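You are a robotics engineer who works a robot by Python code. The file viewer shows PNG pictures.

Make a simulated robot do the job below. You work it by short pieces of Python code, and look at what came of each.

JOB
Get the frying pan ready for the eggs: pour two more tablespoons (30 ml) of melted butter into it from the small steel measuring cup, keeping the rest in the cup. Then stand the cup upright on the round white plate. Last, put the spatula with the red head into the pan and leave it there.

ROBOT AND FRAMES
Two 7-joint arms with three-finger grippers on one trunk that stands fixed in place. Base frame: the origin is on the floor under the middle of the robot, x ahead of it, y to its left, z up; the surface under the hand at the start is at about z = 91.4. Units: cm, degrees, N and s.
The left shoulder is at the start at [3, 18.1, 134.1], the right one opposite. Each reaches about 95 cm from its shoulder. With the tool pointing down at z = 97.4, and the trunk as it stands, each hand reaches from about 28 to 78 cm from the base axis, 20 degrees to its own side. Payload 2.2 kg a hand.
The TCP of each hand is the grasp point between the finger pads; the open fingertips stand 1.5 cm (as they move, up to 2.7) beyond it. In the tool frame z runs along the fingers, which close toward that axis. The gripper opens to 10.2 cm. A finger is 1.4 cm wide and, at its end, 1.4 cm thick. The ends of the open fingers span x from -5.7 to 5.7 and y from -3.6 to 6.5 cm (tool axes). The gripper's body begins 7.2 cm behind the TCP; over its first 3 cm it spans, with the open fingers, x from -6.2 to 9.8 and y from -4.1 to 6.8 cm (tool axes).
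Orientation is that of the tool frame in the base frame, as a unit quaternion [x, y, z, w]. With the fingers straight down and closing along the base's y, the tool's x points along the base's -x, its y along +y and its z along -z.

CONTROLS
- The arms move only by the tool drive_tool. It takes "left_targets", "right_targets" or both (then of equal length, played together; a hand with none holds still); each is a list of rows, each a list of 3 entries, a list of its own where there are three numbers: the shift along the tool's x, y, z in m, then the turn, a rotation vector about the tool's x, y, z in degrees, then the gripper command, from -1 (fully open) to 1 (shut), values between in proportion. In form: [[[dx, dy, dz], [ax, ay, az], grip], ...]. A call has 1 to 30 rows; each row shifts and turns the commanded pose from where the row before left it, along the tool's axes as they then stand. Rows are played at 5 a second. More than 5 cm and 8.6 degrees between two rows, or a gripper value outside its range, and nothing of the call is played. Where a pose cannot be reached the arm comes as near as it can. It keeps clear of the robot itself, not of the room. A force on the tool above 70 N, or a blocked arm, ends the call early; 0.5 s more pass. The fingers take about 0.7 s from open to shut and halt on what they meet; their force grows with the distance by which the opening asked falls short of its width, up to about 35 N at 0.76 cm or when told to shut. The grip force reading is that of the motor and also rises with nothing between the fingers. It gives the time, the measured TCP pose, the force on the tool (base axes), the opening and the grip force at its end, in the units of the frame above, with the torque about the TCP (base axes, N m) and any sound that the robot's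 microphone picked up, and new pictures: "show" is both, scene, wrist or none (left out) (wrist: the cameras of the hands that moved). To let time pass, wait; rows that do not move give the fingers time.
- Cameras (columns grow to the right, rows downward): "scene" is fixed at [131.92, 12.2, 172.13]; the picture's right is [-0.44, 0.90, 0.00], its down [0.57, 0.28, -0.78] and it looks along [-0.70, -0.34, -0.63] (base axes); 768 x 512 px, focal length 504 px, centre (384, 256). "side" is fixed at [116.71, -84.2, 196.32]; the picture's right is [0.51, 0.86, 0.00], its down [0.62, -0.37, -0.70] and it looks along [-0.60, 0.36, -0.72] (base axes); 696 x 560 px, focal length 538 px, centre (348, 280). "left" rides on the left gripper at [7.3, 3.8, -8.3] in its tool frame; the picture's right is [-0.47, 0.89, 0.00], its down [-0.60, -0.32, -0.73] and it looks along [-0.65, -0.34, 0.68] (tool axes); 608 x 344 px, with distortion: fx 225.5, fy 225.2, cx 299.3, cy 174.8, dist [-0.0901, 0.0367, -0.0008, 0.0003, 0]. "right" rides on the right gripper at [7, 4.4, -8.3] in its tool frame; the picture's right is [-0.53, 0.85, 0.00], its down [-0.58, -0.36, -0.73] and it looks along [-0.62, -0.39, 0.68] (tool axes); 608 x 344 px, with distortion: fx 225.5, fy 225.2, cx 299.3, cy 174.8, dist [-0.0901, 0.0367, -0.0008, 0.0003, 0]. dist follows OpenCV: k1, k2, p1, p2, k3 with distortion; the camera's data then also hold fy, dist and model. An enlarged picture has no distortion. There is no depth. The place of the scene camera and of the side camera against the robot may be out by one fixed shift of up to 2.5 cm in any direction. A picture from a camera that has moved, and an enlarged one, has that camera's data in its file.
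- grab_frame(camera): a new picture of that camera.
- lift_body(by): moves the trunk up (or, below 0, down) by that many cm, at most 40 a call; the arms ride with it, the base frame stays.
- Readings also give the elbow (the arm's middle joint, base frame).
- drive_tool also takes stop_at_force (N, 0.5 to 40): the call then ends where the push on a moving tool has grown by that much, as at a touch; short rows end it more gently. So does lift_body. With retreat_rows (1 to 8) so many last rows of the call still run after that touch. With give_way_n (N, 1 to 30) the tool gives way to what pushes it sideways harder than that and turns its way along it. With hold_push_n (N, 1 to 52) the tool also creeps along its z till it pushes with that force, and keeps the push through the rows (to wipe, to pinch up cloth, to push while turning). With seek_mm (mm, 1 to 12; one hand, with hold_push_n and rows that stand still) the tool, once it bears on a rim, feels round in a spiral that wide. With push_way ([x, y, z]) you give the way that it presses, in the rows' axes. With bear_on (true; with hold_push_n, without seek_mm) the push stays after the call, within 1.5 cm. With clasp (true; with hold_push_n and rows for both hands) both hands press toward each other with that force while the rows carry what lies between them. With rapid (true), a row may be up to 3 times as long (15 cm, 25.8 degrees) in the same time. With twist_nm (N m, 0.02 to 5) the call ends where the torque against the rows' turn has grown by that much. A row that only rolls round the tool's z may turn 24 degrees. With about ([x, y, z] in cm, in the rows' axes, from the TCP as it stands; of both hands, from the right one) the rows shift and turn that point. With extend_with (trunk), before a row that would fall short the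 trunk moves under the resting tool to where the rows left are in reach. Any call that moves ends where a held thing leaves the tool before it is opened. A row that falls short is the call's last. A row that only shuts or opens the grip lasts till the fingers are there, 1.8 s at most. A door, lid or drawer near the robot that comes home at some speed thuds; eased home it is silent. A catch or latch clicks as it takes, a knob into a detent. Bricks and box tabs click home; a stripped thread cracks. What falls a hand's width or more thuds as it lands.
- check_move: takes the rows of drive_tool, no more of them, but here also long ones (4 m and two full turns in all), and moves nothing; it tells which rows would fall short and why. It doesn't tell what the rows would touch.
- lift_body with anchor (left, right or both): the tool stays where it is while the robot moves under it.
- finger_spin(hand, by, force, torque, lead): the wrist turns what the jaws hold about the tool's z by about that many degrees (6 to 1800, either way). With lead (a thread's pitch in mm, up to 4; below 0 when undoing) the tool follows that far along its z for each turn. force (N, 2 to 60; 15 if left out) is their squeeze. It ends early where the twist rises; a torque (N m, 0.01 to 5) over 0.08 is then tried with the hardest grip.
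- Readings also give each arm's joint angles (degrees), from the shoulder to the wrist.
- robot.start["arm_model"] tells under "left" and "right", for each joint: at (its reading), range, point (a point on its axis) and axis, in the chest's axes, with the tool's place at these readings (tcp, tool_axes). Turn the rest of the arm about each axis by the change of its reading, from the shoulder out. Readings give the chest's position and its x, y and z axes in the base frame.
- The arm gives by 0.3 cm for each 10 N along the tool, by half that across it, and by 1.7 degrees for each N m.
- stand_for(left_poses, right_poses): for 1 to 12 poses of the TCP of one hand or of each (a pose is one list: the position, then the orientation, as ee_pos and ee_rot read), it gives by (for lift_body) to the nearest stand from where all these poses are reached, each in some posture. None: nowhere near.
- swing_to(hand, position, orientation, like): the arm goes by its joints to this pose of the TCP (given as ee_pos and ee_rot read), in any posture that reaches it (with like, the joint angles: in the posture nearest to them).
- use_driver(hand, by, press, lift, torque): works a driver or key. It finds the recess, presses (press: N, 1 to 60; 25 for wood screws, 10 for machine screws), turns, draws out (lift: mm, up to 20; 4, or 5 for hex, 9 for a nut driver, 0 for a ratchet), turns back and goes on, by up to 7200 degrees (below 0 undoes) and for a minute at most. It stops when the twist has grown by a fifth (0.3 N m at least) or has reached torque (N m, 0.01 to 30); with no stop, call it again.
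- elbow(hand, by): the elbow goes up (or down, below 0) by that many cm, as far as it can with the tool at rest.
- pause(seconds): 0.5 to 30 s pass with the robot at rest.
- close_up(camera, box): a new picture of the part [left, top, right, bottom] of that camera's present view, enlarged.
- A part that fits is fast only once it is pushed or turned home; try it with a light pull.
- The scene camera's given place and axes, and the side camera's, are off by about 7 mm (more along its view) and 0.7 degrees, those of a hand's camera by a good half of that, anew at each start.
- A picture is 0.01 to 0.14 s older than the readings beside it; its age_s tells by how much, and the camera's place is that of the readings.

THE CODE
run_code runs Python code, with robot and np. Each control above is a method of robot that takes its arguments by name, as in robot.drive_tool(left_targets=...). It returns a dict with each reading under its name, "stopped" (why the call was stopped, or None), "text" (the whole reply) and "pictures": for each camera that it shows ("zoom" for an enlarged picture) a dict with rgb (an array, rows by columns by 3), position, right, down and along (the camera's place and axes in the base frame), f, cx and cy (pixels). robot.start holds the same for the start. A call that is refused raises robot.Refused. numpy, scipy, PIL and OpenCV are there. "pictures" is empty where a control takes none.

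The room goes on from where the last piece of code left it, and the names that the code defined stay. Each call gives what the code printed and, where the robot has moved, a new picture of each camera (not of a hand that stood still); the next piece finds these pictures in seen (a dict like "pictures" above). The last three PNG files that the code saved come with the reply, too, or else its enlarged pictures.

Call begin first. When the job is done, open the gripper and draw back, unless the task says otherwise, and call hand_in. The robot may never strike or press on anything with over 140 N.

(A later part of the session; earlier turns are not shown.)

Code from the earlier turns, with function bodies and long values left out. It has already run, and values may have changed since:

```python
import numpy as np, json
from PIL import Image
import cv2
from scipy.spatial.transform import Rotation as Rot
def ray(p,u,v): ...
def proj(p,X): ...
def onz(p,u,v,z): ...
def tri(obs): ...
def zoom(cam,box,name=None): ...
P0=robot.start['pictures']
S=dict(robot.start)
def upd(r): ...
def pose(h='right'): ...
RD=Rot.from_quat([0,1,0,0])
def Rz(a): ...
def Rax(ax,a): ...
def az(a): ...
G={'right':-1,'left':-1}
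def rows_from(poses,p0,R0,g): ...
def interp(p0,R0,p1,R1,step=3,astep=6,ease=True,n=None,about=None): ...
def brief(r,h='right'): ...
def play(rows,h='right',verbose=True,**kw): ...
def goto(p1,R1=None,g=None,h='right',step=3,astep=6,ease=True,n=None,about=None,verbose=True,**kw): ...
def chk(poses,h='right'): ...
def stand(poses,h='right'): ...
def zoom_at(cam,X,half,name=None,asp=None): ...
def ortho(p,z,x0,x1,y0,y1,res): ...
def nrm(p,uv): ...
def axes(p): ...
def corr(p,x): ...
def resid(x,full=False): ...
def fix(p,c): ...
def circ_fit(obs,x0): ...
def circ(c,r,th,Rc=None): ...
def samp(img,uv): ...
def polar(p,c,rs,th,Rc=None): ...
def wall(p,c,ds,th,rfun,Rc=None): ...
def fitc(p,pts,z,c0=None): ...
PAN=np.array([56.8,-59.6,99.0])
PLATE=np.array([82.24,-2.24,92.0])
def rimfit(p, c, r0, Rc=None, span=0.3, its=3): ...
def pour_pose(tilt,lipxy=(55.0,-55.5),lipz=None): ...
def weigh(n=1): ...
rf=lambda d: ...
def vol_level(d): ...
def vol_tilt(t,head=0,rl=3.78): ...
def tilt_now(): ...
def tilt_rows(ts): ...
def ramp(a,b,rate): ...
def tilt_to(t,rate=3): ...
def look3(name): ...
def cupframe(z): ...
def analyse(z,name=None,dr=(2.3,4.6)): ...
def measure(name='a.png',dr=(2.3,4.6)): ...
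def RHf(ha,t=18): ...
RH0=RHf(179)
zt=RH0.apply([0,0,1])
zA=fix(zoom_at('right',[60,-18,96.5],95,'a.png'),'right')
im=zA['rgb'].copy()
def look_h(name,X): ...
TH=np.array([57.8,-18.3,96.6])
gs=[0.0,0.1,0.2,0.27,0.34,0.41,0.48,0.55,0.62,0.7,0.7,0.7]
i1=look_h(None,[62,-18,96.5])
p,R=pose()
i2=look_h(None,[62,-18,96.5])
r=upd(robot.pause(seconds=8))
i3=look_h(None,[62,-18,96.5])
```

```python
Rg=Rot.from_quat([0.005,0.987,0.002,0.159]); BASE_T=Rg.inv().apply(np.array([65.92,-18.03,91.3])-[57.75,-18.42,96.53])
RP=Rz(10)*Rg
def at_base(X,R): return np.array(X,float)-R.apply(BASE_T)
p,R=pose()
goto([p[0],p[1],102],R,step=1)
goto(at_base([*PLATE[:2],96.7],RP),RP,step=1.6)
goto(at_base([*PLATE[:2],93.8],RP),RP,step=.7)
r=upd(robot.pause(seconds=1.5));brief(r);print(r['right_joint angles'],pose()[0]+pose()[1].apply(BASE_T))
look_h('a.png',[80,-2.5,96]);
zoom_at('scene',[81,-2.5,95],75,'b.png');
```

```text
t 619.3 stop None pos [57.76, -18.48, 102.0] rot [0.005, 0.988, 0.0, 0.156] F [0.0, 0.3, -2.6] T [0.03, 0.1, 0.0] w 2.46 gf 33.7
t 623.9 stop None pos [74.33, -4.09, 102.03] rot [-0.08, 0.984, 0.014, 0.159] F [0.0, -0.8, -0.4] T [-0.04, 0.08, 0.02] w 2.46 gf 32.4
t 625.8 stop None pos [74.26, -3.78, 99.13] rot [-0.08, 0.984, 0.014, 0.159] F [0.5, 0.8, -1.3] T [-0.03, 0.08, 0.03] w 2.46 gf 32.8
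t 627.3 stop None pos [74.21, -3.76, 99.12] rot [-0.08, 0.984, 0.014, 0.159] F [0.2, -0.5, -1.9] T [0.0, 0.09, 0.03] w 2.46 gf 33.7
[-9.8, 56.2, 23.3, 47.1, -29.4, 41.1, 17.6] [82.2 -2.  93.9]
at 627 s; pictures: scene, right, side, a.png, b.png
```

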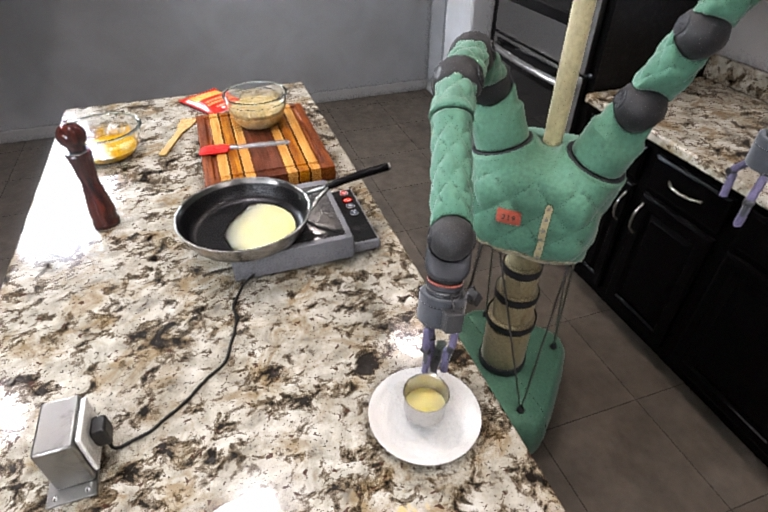

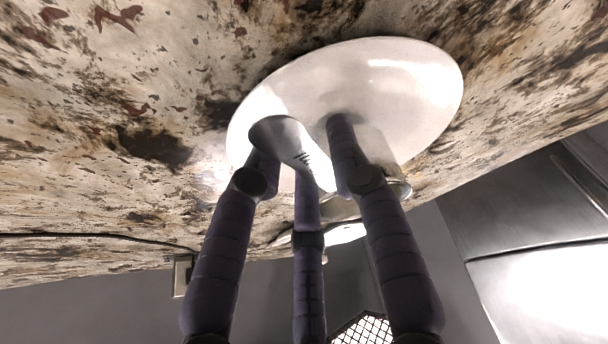

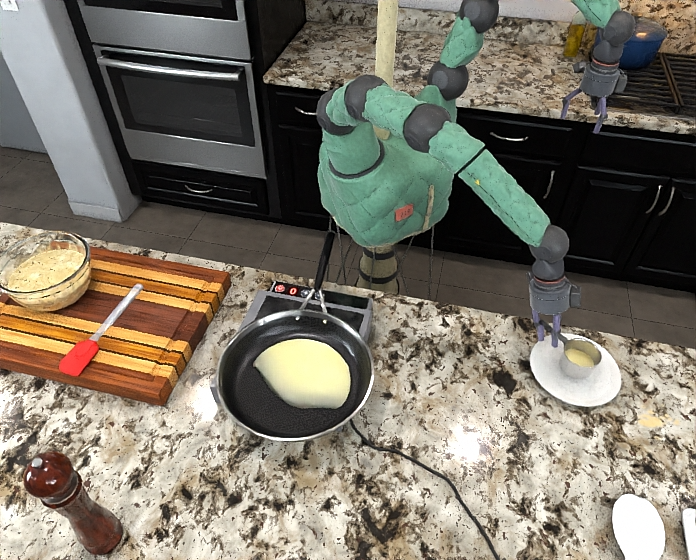

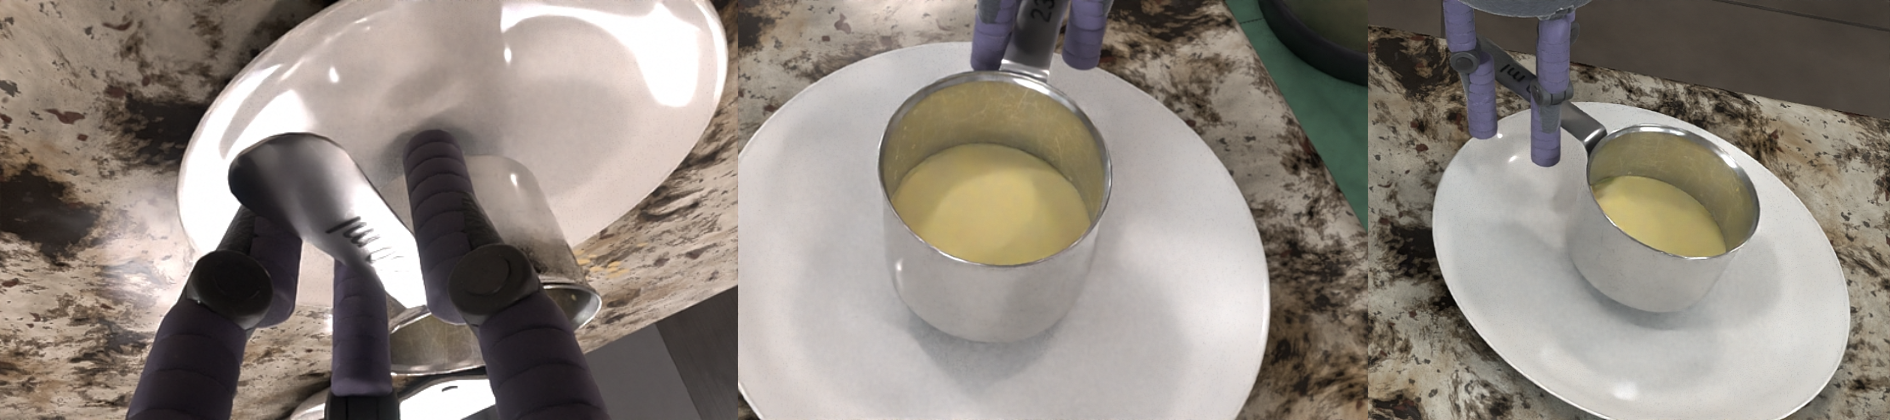

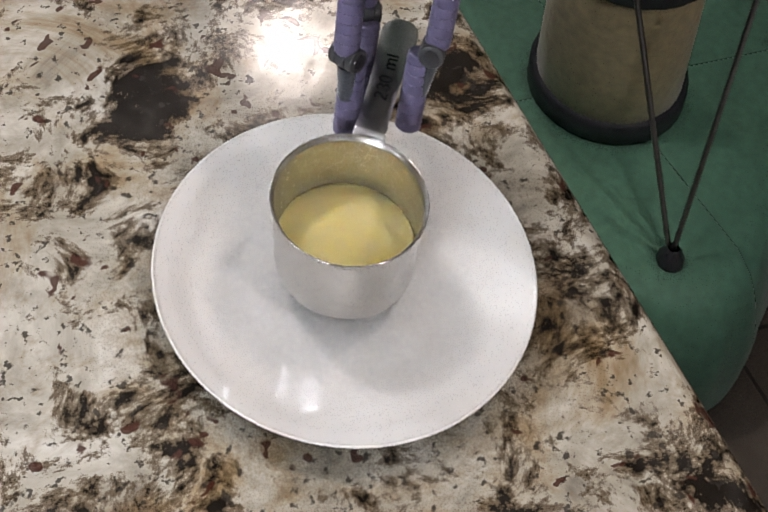

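```python
r=goto(at_base([*PLATE[:2],91.4],RP),RP,n=26,ease=False,stop_at_force=2.5)
r=upd(robot.pause(seconds=3));brief(r);print(r['right_mean force'],pose()[0]+pose()[1].apply(BASE_T))
look_h('a.png',[80,-2.5,95]);
```

```text
STOPPED stopped in row 24 (right hand): the force on the tool changed by as much as was asked; the commanded pose now lies on the row's line, as far along as the tool got
t 632.6 stop stopped in row 24 (right hand): the force on the tool changed by as much as was asked; the commanded pose now lies on the row's line, as far along as the tool got pos [74.38, -4.1, 97.26] rot [-0.083, 0.983, 0.017, 0.162] F [-0.4, -0.5, 0.9] T [-0.04, 0.03, -0.04] w 2.46 gf 32.9
t 635.6 stop None pos [74.38, -4.06, 97.26] rot [-0.084, 0.983, 0.016, 0.161] F [0.1, -0.6, 0.3] T [-0.01, 0.07, -0.02] w 2.46 gf 33.0
[-0.18, -0.22, -0.15] [82.38 -2.21 92.08]
at 636 s; pictures: scene, right, side, a.png
```

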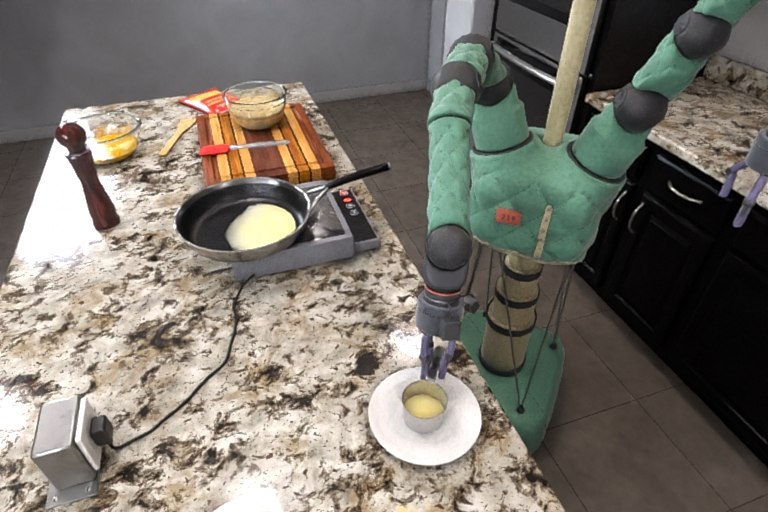

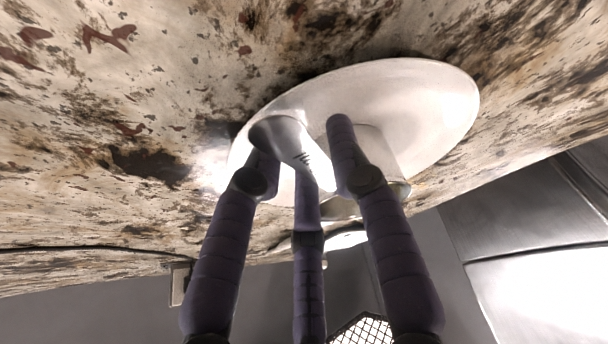

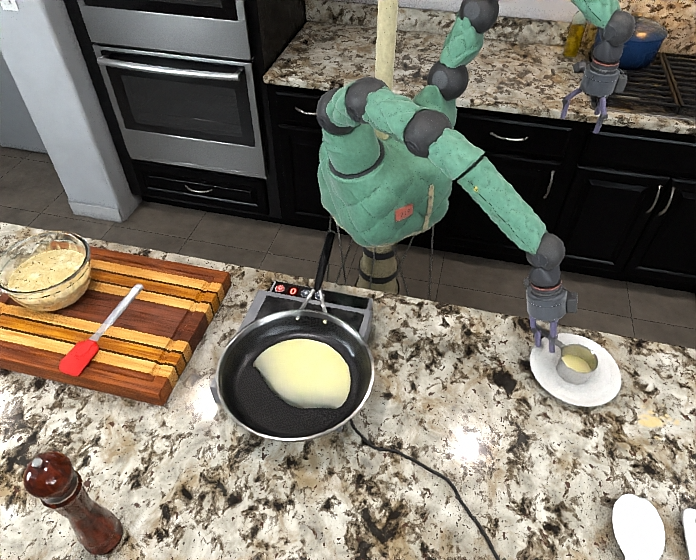

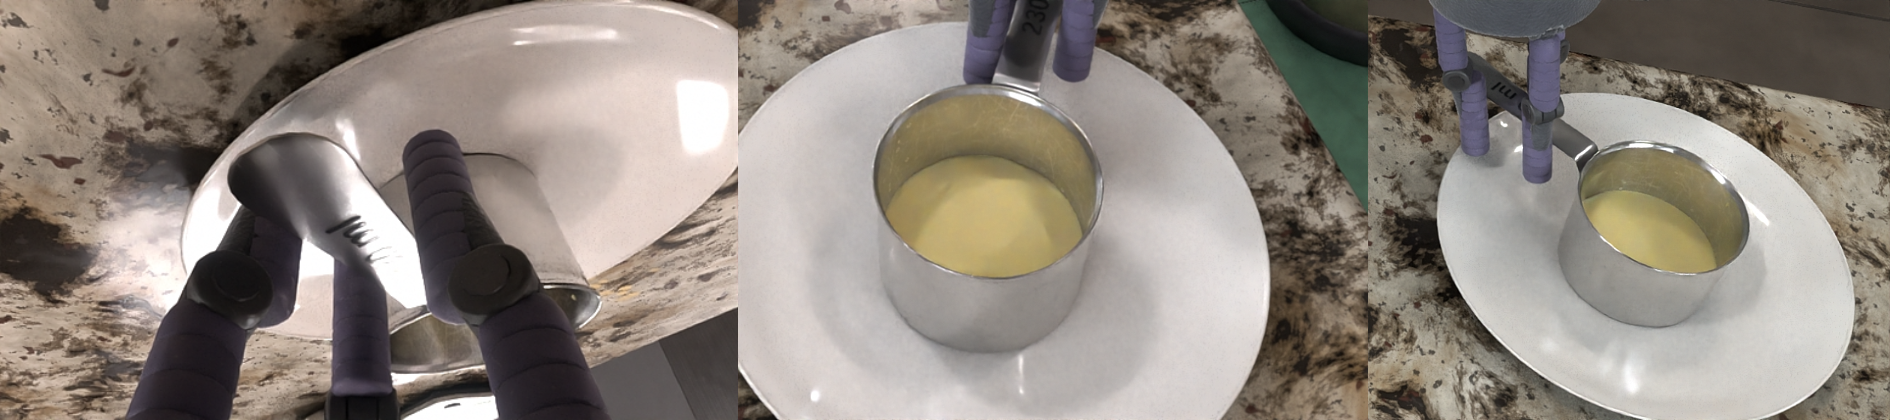

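```python
r=play([[[0,0,0],[0,0,0],g] for g in (0.56,0.48,0.4,0.3,0.18,0.05,-0.02,-0.02,-0.02)]);G['right']=-0.02
p,R=pose();zt=R.apply([0,0,1])
goto(p-6*zt,R,step=1,stop_at_force=4)
goto(p-6*zt+[-6,-3,12],R,step=2.5)
zoom_at('scene',[81,-2.5,95],75,'a.png')
goto([45,-45,126],Rz(0)*RD,step=4)
goto([18,-78,118],Rz(-25)*RD,step=4)
upd(robot.pause(seconds=1));print(S['right_joint angles'],S['right_elbow'])
```

```text
t 638.9 stop None pos [74.39, -4.11, 97.27] rot [-0.084, 0.983, 0.019, 0.161] F [0.2, 0.4, 0.0] T [-0.01, -0.02, 0.01] w 5.0 gf 0.1
t 642.1 stop None pos [72.45, -4.51, 102.76] rot [-0.084, 0.983, 0.019, 0.16] F [-0.7, 0.3, -0.3] T [0.03, -0.02, 0.0] w 5.0 gf 0.1
t 644.5 stop None pos [66.36, -7.51, 115.05] rot [-0.085, 0.983, 0.019, 0.16] F [-0.1, 0.1, -0.2] T [0.01, 0.01, 0.02] w 5.0 gf 0.1
t 648.6 stop None pos [44.93, -44.83, 126.03] rot [0.005, 1.0, 0.0, 0.002] F [0.0, -0.2, -0.9] T [0.01, 0.04, 0.01] w 5.0 gf 0.0
t 652.6 stop None pos [17.86, -78.2, 117.86] rot [0.214, 0.977, 0.0, -0.003] F [0.5, -0.3, -0.2] T [-0.01, 0.01, -0.02] w 5.0 gf 0.1
[73.7, 18.1, 10.7, 61.2, -6.1, 70.9, -47.9] [8.19, -45.46, 148.87]
at 654 s; pictures: scene, right, side, a.png
```

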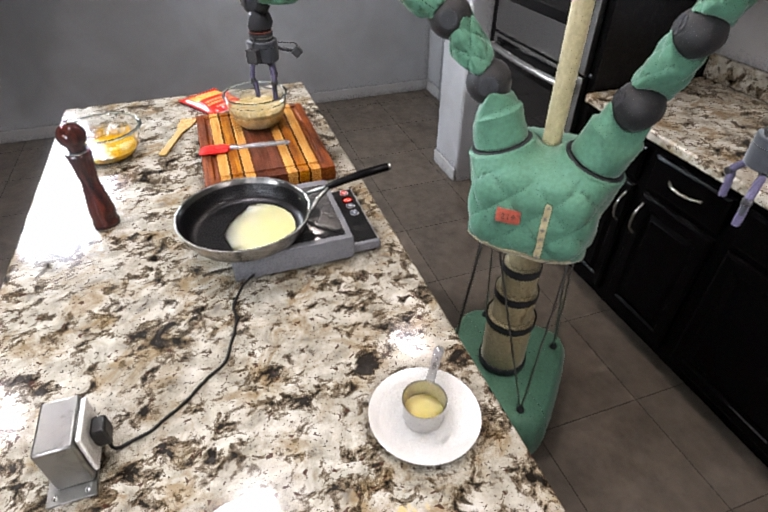

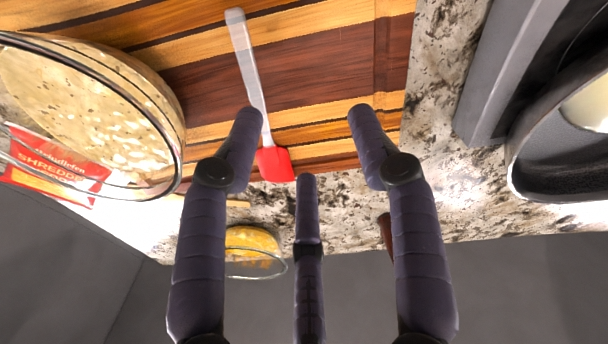

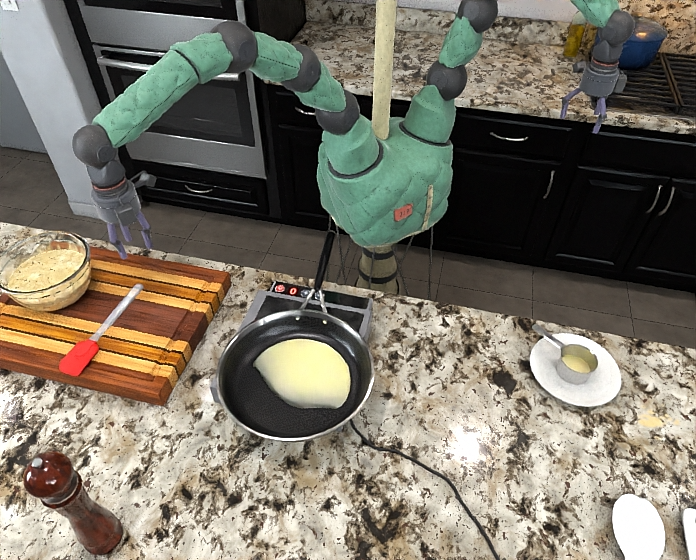

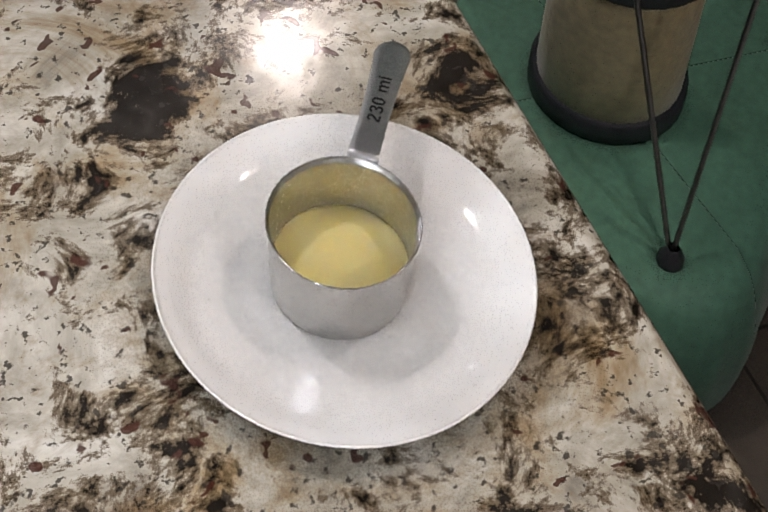

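```python
SE=np.array([9.9,-79.68,97.2]);SN=np.array([22.03,-94.01,97.2]);sd=(SE-SN)/np.linalg.norm(SE-SN)
print(circ_fit([(fix(P0['scene'],'scene'),[(222,95),(288,92),(256,81),(255,104)]),(fix(P0['side'],'side'),[(90,255),(52,231),(25,294),(70,279)])],[3,-100,106,11]))
RS=Rz(130.2-180)*RD
goto([13.2,-83.4,107],RS,step=2.5)
upd(robot.pause(seconds=1))
zA=fix(zoom('right',[150,20,450,240],'a.png'),'right')
zB=fix(zoom('side',[50,275,160,385],'b.png'),'side');zC=fix(zoom('scene',[195,120,300,175],'c.png'),'scene')
```

```text
(array([  1.63, -97.51, 107.34,  10.68]), np.float64(0.22178930573383437))
t 655.7 stop None pos [13.4, -83.35, 106.94] rot [0.421, 0.907, 0.0, 0.003] F [0.5, -1.0, -0.3] T [0.01, 0.01, 0.01] w 5.0 gf 0.1
at 657 s; pictures: scene, right, side, a.png, b.png, c.png
```

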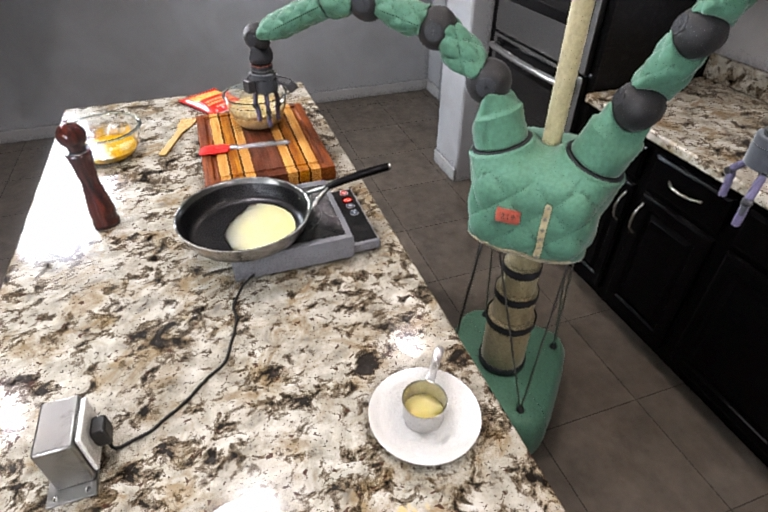

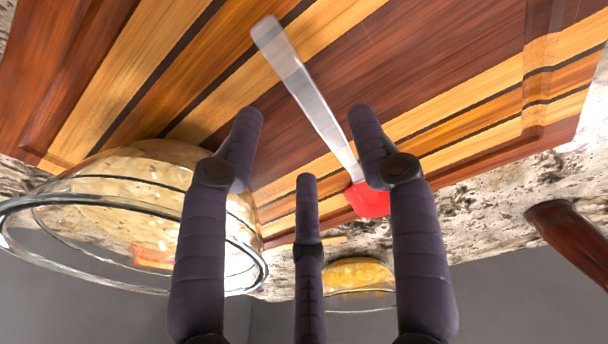

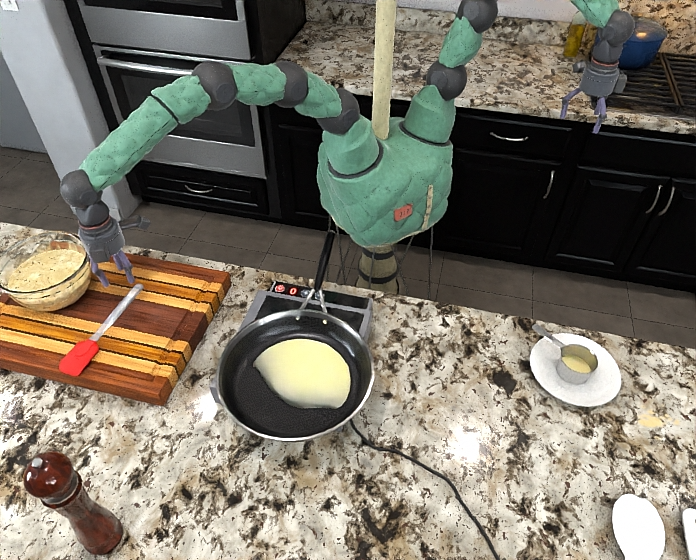

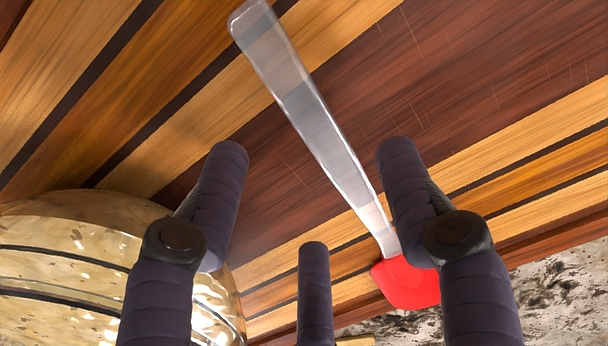

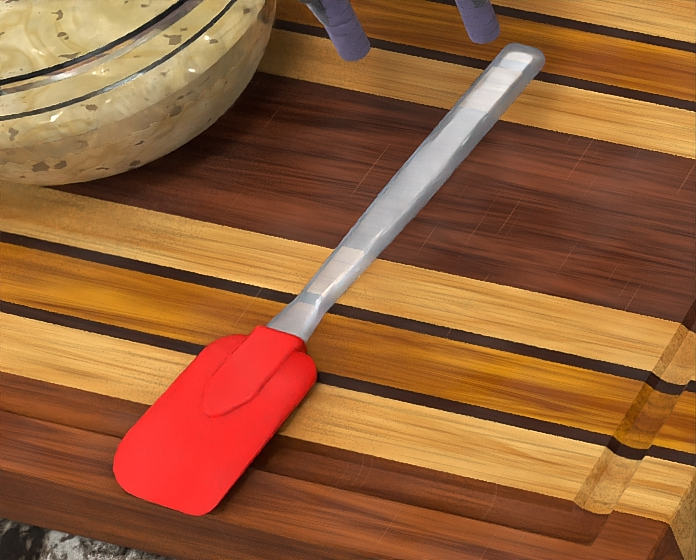

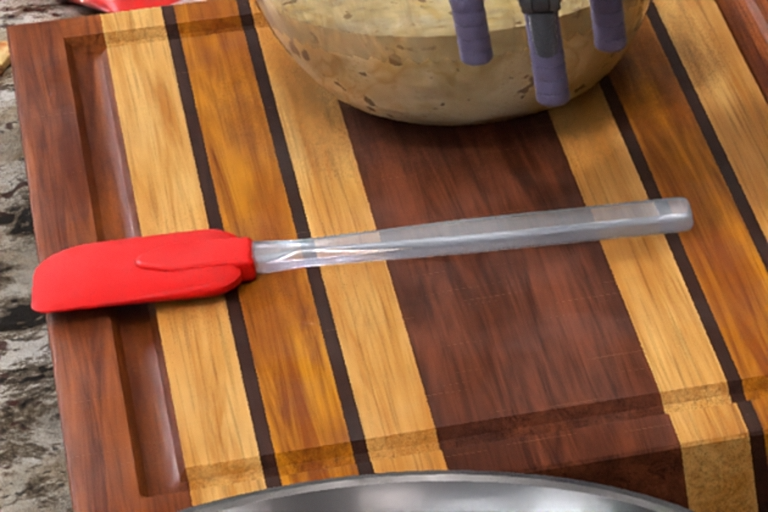

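```python
sn=np.array([sd[1],-sd[0],0])
def sc(X): return np.array([(X-SE)@-sd,(X-SE)@sn])
for nm,p,pts in (('hand',zA,[(228,30),(266,2),(275,103),(317,87),(330,180),(358,160),(384,258),(402,252)]),('side',zB,[(499,55),(545,68),(420,146),(460,166),(360,220),(400,234),(268,325),(308,340),(114,478),(210,514)]),('scene',zC,[(680,197),(685,233),(500,214),(500,251),(380,229),(385,261),(254,241),(256,275)])):
    print(nm,[sc(onz(p,u,v,96.7)).round(2).tolist() for u,v in pts])
print(sn,RS.apply([0,1,0]),RS.apply([1,0,0]),sd)
print('neck',tri([(zA,393,258),(zB,284,329),(zC,252,250)]),'tipcorner',tri([(zB,205,514),(zC,35,310)]))
```

```text
hand [[0.22, -1.05], [0.29, 1.09], [4.17, -1.19], [4.64, 1.15], [10.2, -1.11], [9.78, 1.08], [19.41, -1.09], [19.47, 0.42]]
side [[0.57, -1.34], [0.59, 1.3], [6.93, -1.4], [7.39, 1.16], [11.76, -1.25], [11.87, 1.03], [18.31, -1.35], [18.44, 0.89], [27.39, -2.28], [27.58, 2.81]]
scene [[0.11, -1.95], [0.27, 1.66], [8.06, -2.2], [8.3, 1.43], [13.3, -2.0], [13.22, 1.17], [18.71, -2.17], [18.69, 1.15]]
[0.76 0.65 0.  ] [0.76 0.65 0.  ] [-0.65  0.76  0.  ] [-0.65  0.76  0.  ]
neck (array([ 21.92, -94.02,  97.4 ]), array([0.21, 0.14, 0.1 ])) tipcorner (array([ 30.02, -99.04,  97.03]), array([0.01, 0.01]))
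at 657 s; pictures: none, as the robot has not moved
```

```python
TS=SE-8*sd-0.64*sn
goto([TS[0],TS[1],101.5],RS,g=-0.18,step=1.5)
r=upd(robot.pause(seconds=1.5));brief(r)
zA=fix(zoom('right',[150,20,450,240]),'right');im=zA['rgb'].copy()
for s in np.arange(0,19,1.5):
    for o in (-1.1,1.05):
        X=SE-s*sd+o*sn;X[2]=96.7;cv2.circle(im,tuple(int(a) for a in proj(zA,X)[0]),1,(0,255,0),-1)
Image.fromarray(im).save('a.png')
```

```text
t 658.7 stop None pos [14.41, -86.13, 101.75] rot [0.421, 0.907, 0.001, 0.002] F [0.2, 0.0, -0.6] T [0.02, 0.0, 0.02] w 5.84 gf 0.1
t 660.2 stop None pos [14.38, -86.17, 101.73] rot [0.421, 0.907, 0.001, 0.002] F [-0.2, 0.4, 0.2] T [0.0, 0.0, 0.01] w 5.84 gf 0.0
at 660 s; pictures: scene, right, side, a.png
```

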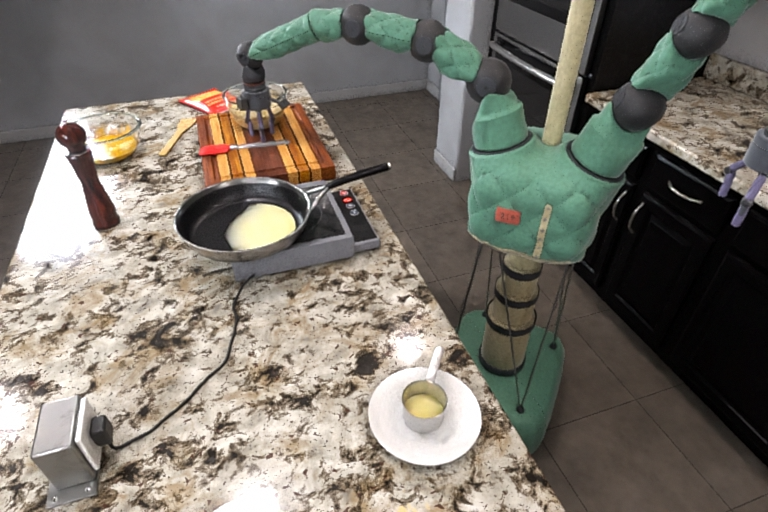

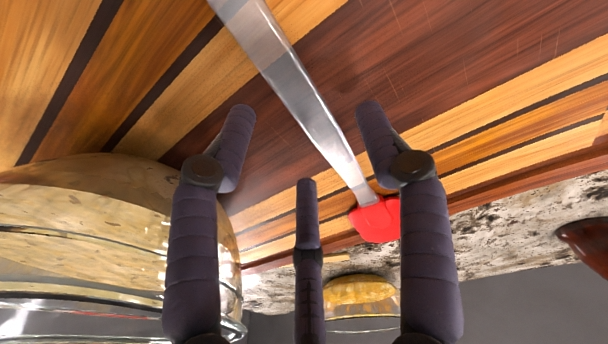

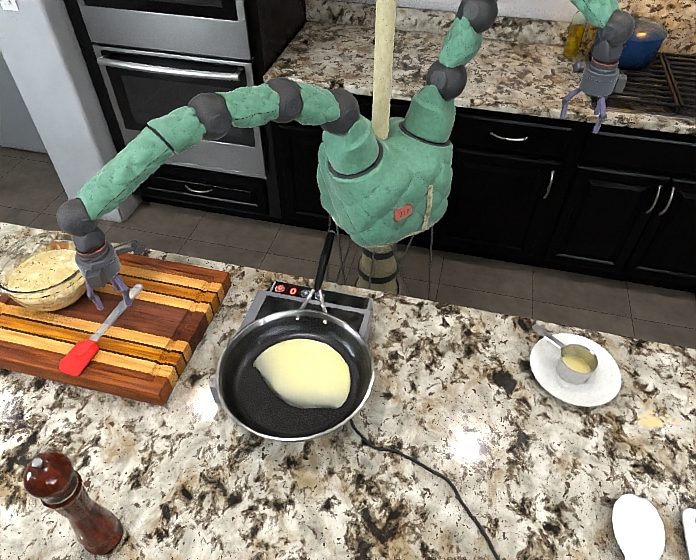

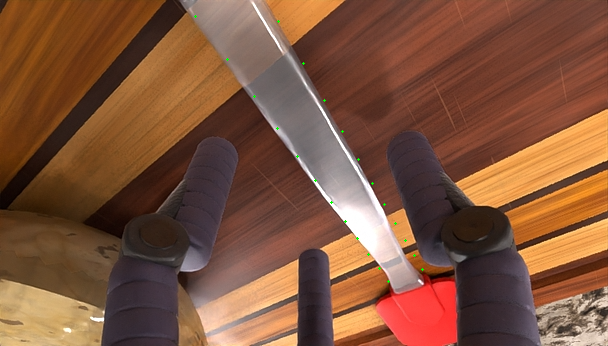

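```python
goto([TS[0],TS[1],99.6],RS,step=.7,stop_at_force=3)
r=goto([TS[0],TS[1],98.1],RS,n=15,ease=False,stop_at_force=3)
r=upd(robot.pause(seconds=1));brief(r);print(r['right_mean force'])
look_h('a.png',[15,-86,97]);
```

```text
t 662.1 stop None pos [14.78, -86.16, 99.59] rot [0.42, 0.907, -0.002, -0.002] F [0.2, 0.2, -0.4] T [0.02, -0.02, -0.01] w 5.84 gf 0.0
STOPPED stopped in row 10 (right hand): the force on the tool changed by as much as was asked; the commanded pose now lies on the row's line, as far along as the tool got
t 664.6 stop stopped in row 10 (right hand): the force on the tool changed by as much as was asked; the commanded pose now lies on the row's line, as far along as the tool got pos [14.62, -86.22, 99.01] rot [0.42, 0.907, -0.001, -0.001] F [0.3, 0.7, 0.6] T [0.05, 0.0, -0.03] w 5.84 gf 0.1
t 665.6 stop None pos [14.66, -86.25, 98.87] rot [0.42, 0.907, -0.002, -0.002] F [0.0, -0.5, 0.4] T [-0.01, 0.0, 0.0] w 5.84 gf 0.1
[-0.28, -0.34, 0.46]
at 666 s; pictures: scene, right, side, a.png
```

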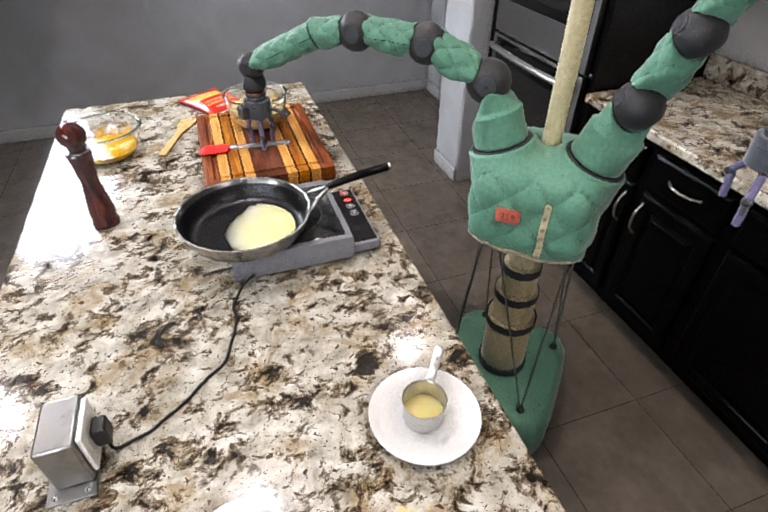

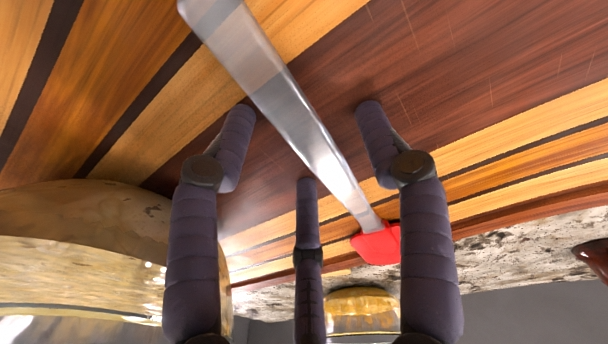

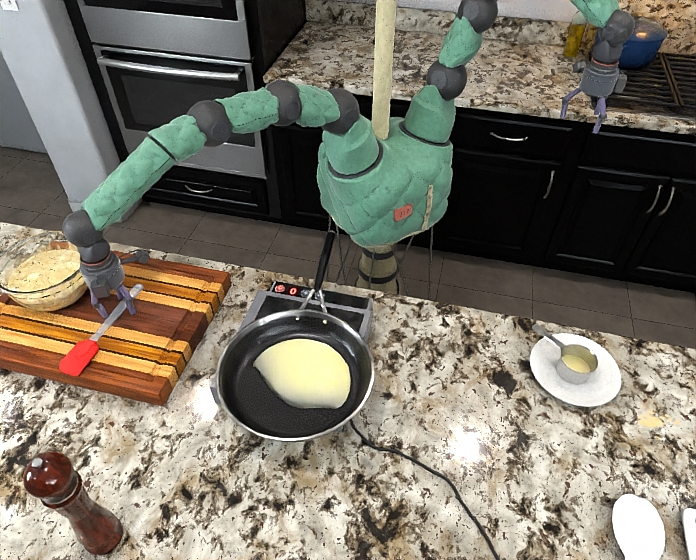

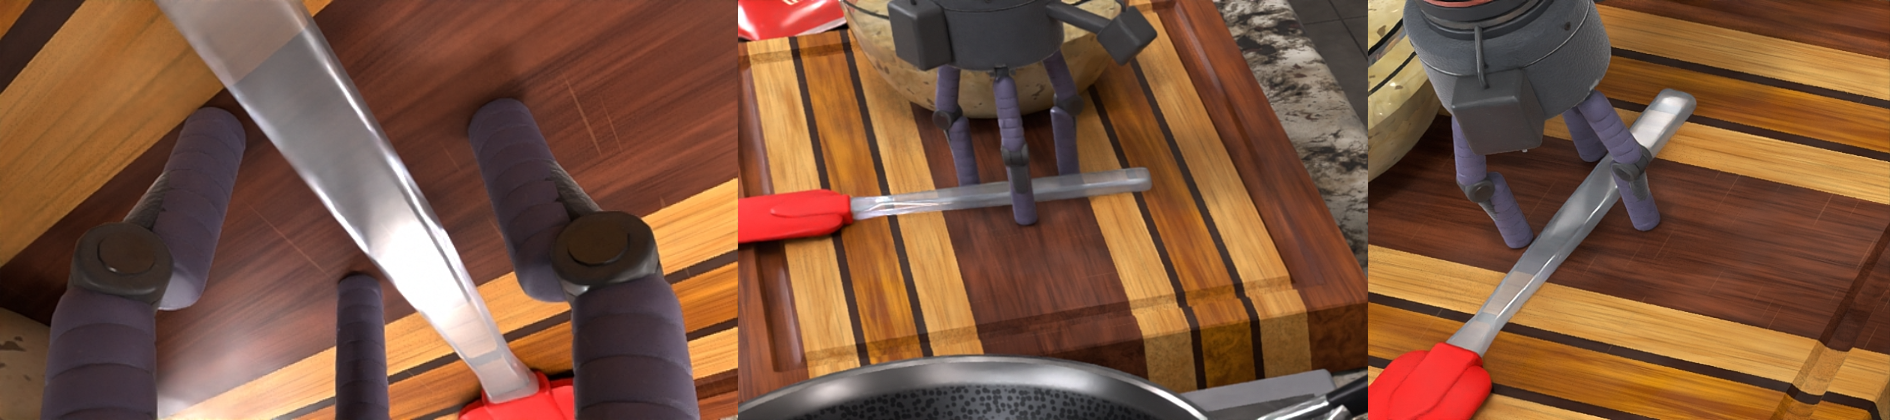

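```python
r=play([[[0,0,-0.0012],[0,0,0],-0.18],[[0,0,-0.0012],[0,0,0],-0.18],[[0,0,0],[0,0,0],-0.18]])
gs=[-0.05,0.08,0.2,0.28,0.35,0.42,0.49,0.56,0.62,0.62,0.62]
r=play([[[0,0,0],[0,0,0],g] for g in gs]);G['right']=0.62
r=upd(robot.pause(seconds=1));brief(r);print(r['right_mean force'])
pS,RSg=pose()
i1=look_h(None,[18,-89,97])
goto(pS+[0,0,2.5],RSg,n=7)
r=upd(robot.pause(seconds=4));brief(r);print(r['right_mean force'])
i2=look_h(None,[18,-89,97])
Image.fromarray(np.vstack([i1,i2])).save('a.png')
```

```text
t 666.4 stop None pos [14.64, -86.17, 99.22] rot [0.424, 0.906, 0.002, 0.0] F [-0.3, -0.4, 0.1] T [0.02, 0.0, -0.01] w 5.84 gf 0.0
t 669.6 stop None pos [14.68, -86.13, 99.24] rot [0.424, 0.906, -0.001, -0.002] F [-0.1, -1.9, 2.1] T [-0.05, -0.03, -0.04] w 3.04 gf 33.0
t 670.6 stop None pos [14.62, -86.09, 99.25] rot [0.424, 0.906, -0.001, -0.002] F [0.1, -1.3, 3.5] T [-0.1, -0.07, 0.01] w 3.04 gf 32.8
[-0.22, -1.86, 2.66]
t 672.4 stop None pos [14.62, -86.12, 101.6] rot [0.424, 0.906, 0.001, -0.003] F [-0.2, -0.2, 0.2] T [0.01, 0.01, 0.0] w 3.04 gf 32.6
t 676.4 stop None pos [14.62, -86.12, 101.59] rot [0.424, 0.906, 0.001, -0.003] F [-1.3, 1.6, -0.3] T [0.03, 0.05, 0.01] w 3.04 gf 32.0
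[0.06, 0.12, -0.63]
at 676 s; pictures: scene, right, side, a.png
```

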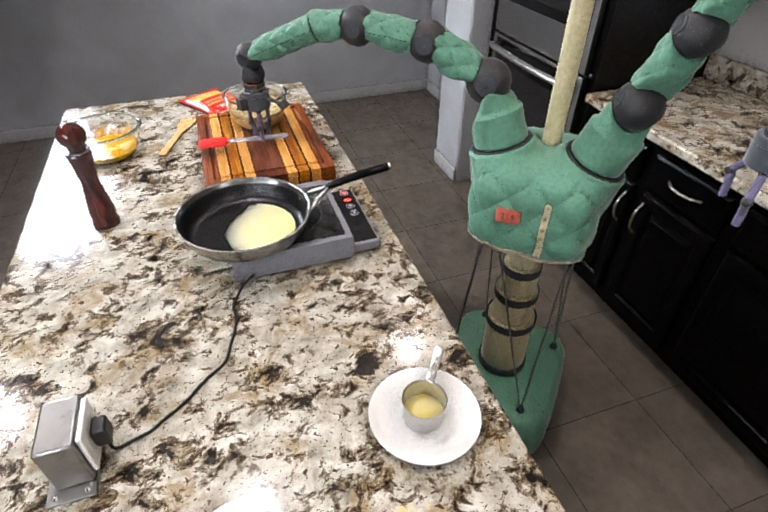

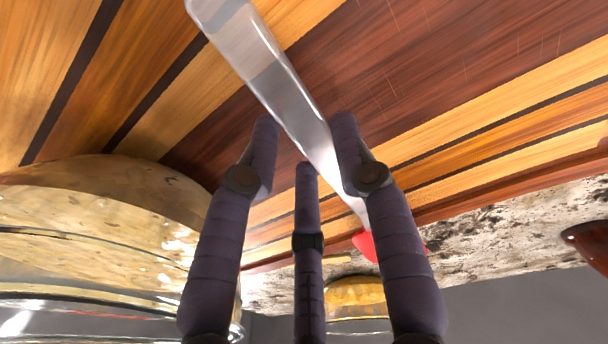

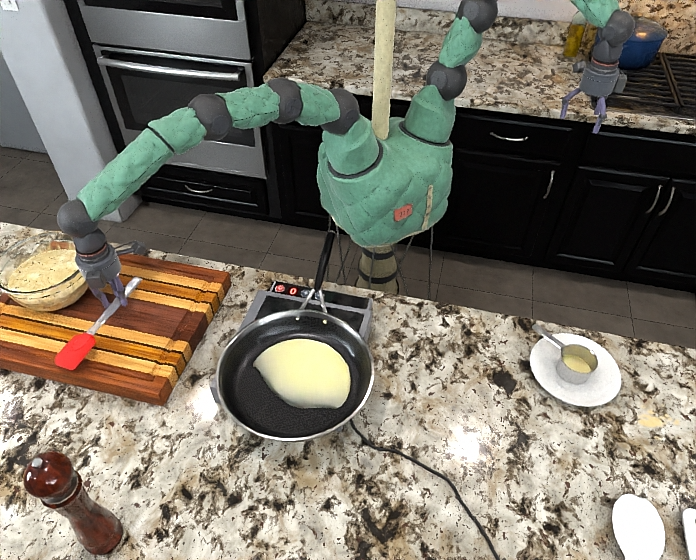

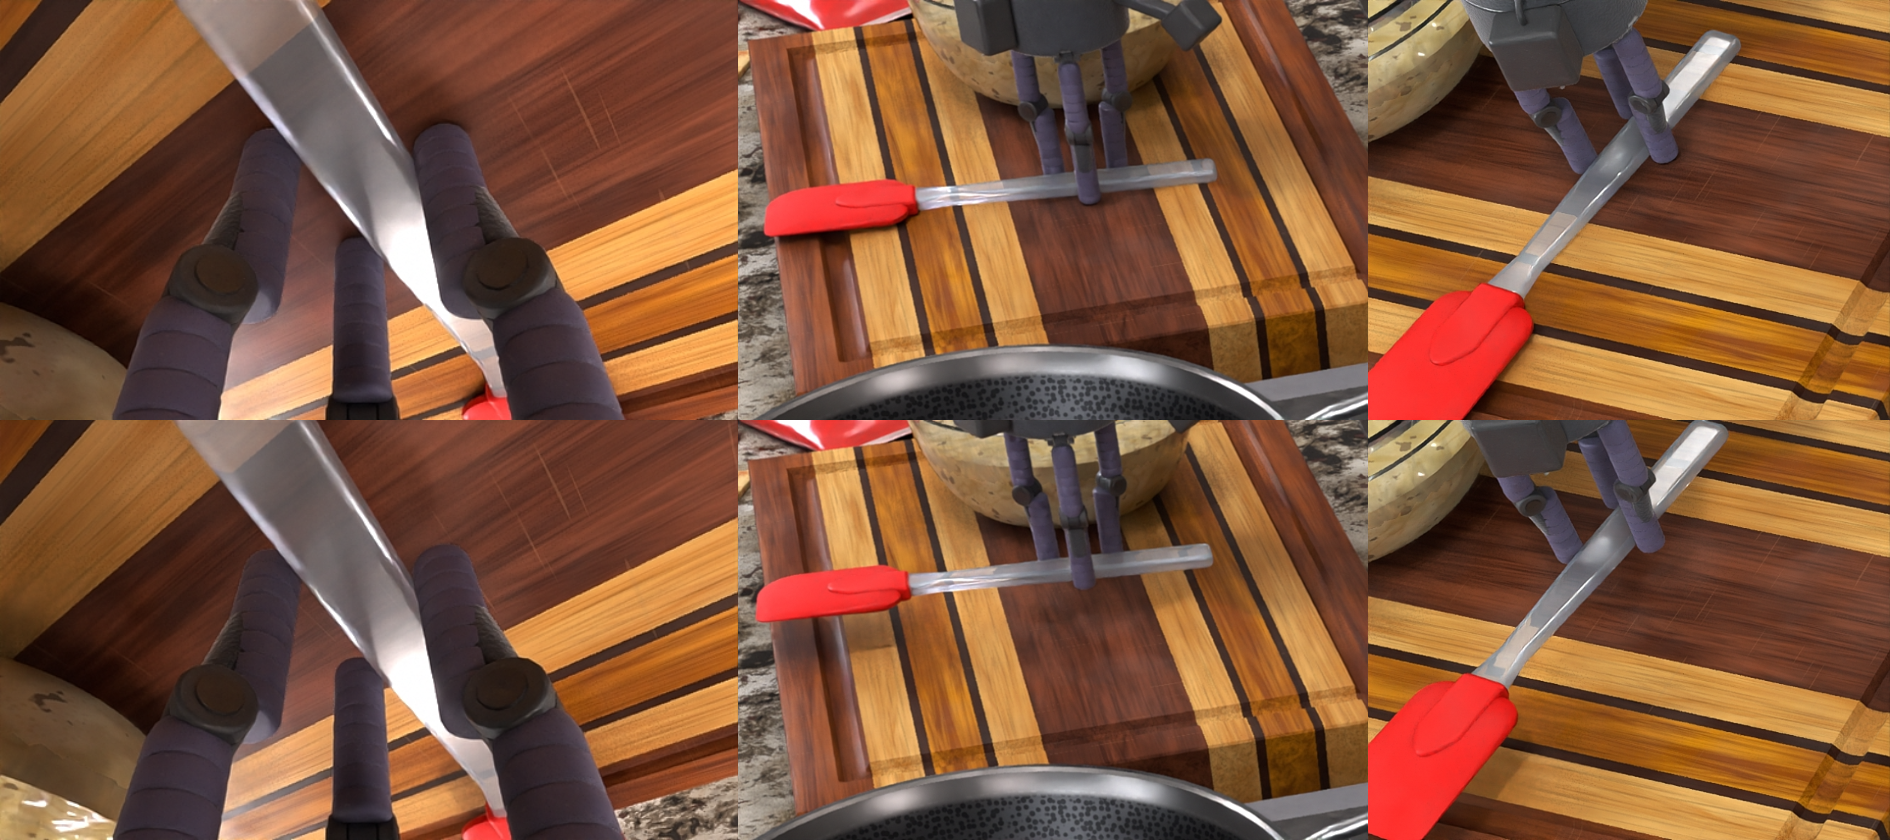

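```python
print('mill',onz(fix(P0['side'],'side'),100,535,91.4))
def to_tool(X): return RSg.inv().apply(np.array(X)-pS)
X=SE-27.5*sd;X[2]=96.8;TIP_T=to_tool(X)
X=SE-4.8*sd;X[2]=96.35;HND_T=to_tool(X)
HA=105; RSP=Rax(az(HA-90),14.0)*Rz(HA-130.2)*RSg
tipX=np.r_[PAN[:2],98.9]-6.5*az(HA)
pP=tipX-RSP.apply(TIP_T);h=pP+RSP.apply(HND_T)
print(pP,h,np.linalg.norm(h[:2]-PAN[:2]),RSP.apply([0,0,1]))
p,R=pose()
chk([([p[0],p[1],115],R),(pP+[0,0,12],RSP),(pP,RSP)])
assert h[2]>103
goto([p[0]+1,p[1]+1,115],R,step=2)
goto([pP[0],pP[1],116],RSP,step=2.5)
goto(pP+[0,0,2.0],RSP,step=1.5,stop_at_force=4)
r=upd(robot.pause(seconds=1.5));brief(r)
zB=fix(zoom('side',[205,285,385,445],'a.png'),'side');zC=fix(zoom('scene',[170,150,350,275],'b.png'),'scene')
```

```text
mill [  63.12 -103.66   91.4 ]
[ 53.19 -48.26 106.01] [ 52.74 -44.5  103.95] 15.63458153511542 [-0.07  0.24 -0.97]
every row is in reach
t 679.0 stop None pos [15.61, -85.34, 115.0] rot [0.424, 0.906, 0.001, -0.003] F [-0.1, -0.1, -0.5] T [0.04, 0.05, -0.02] w 2.97 gf 32.7
t 686.2 stop None pos [53.05, -47.84, 116.17] rot [0.606, 0.786, 0.074, -0.097] F [0.9, 0.0, -0.7] T [0.02, -0.04, 0.01] w 2.97 gf 32.4
t 690.2 stop None pos [53.22, -48.43, 107.95] rot [0.606, 0.786, 0.074, -0.097] F [-0.9, 0.1, 0.2] T [0.06, 0.01, 0.03] w 2.97 gf 32.3
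t 691.7 stop None pos [53.21, -48.42, 107.96] rot [0.606, 0.786, 0.074, -0.097] F [0.7, -0.5, -0.8] T [0.01, 0.0, -0.02] w 2.97 gf 32.6
at 692 s; pictures: scene, right, side, a.png, b.png
```

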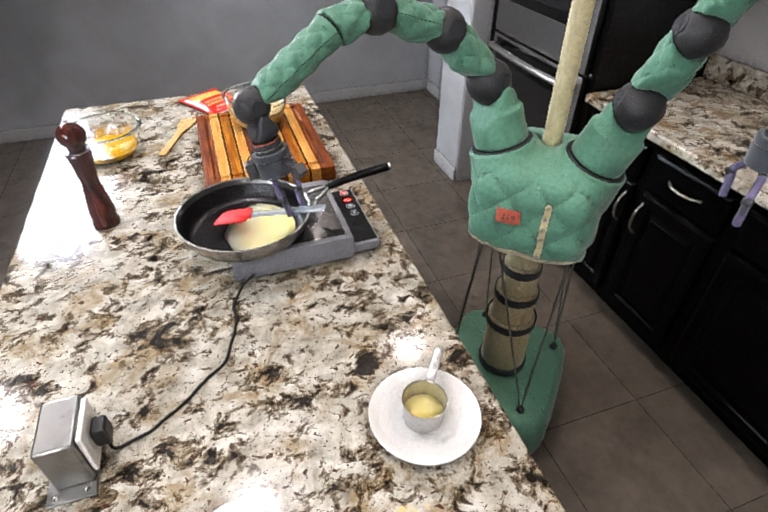

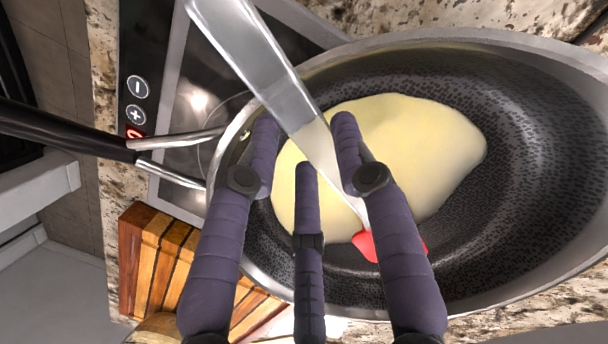

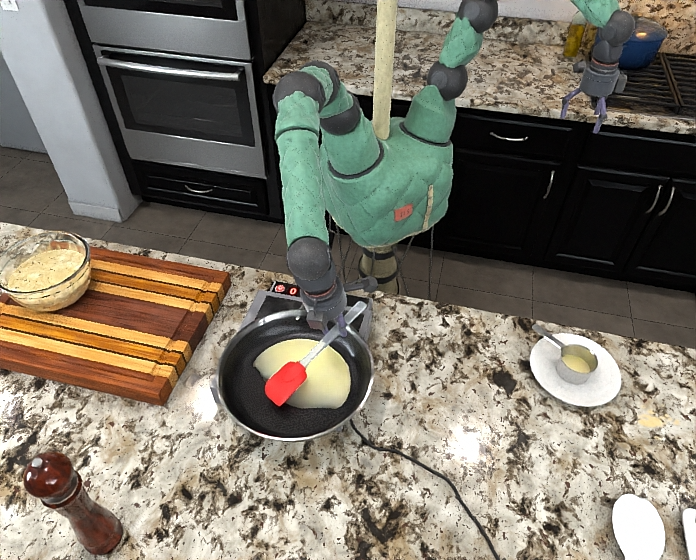

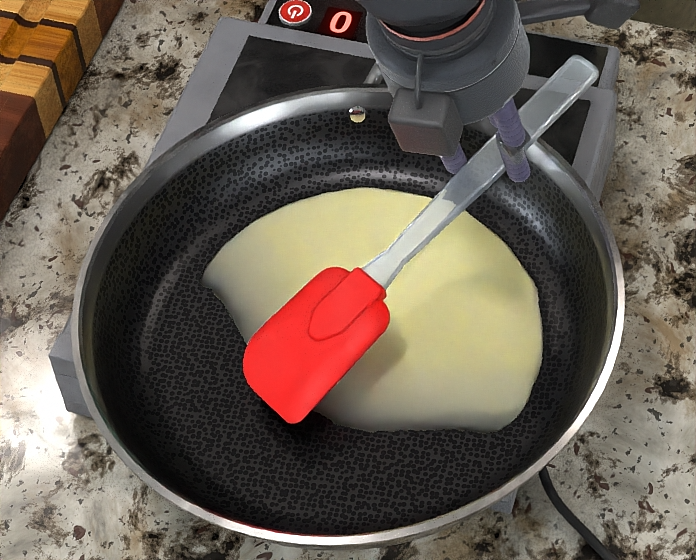

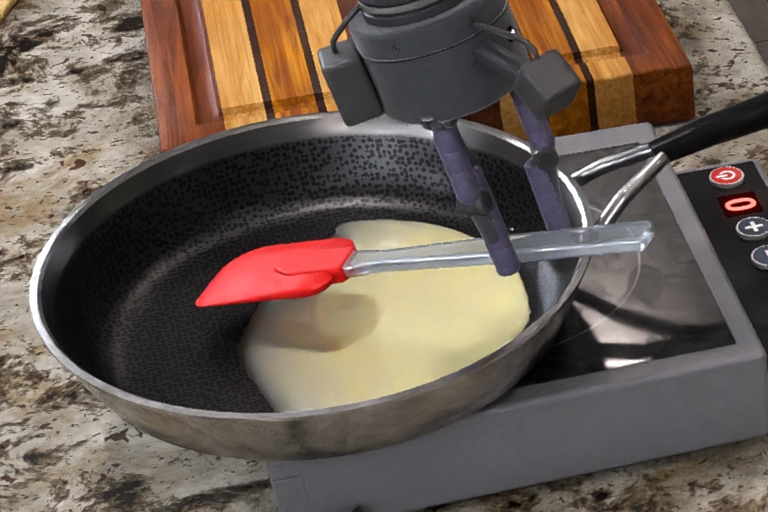

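```python
p,R=pose()
print('tip corner',tri([(zB,292,423),(zC,196,305)]),'pred tip',p+R.apply(TIP_T))
X=SE.copy();print('end',tri([(zB,587,61),(zC,652,227)]),'pred',p+R.apply(to_tool(X)))
print('neck',tri([(zB,370,272),(zC,354,250)]),'pred',p+R.apply(to_tool([21.92,-94.02,97.4])))
RSP=Rax(az(HA-90),13.4)*Rz(HA-130.2)*RSg
tipX=np.r_[PAN[:2],98.9]-8*az(HA)
pP=tipX-RSP.apply(TIP_T);h=pP+RSP.apply(HND_T);print(pP,h)
goto(pP+[0,0,1.6],RSP,step=.6)
```

```text
tip corner (array([ 61.27, -65.59, 100.99]), array([0.01, 0.01])) pred tip [ 58.55 -66.04 100.9 ]
end (array([ 51.49, -40.05, 107.86]), array([0.15, 0.15])) pred [ 51.6  -40.36 107.87]
neck (array([ 56.03, -57.76, 103.85]), array([0.15, 0.15])) pred [ 56.27 -57.97 103.59]
[ 53.56 -49.64 105.82] [ 53.11 -45.9  103.72]
t 692.9 stop None pos [53.57, -49.56, 107.37] rot [0.607, 0.786, 0.069, -0.097] F [0.0, 0.6, -0.1] T [0.07, 0.02, -0.02] w 2.97 gf 32.5
at 693 s; pictures: scene, right, side
```

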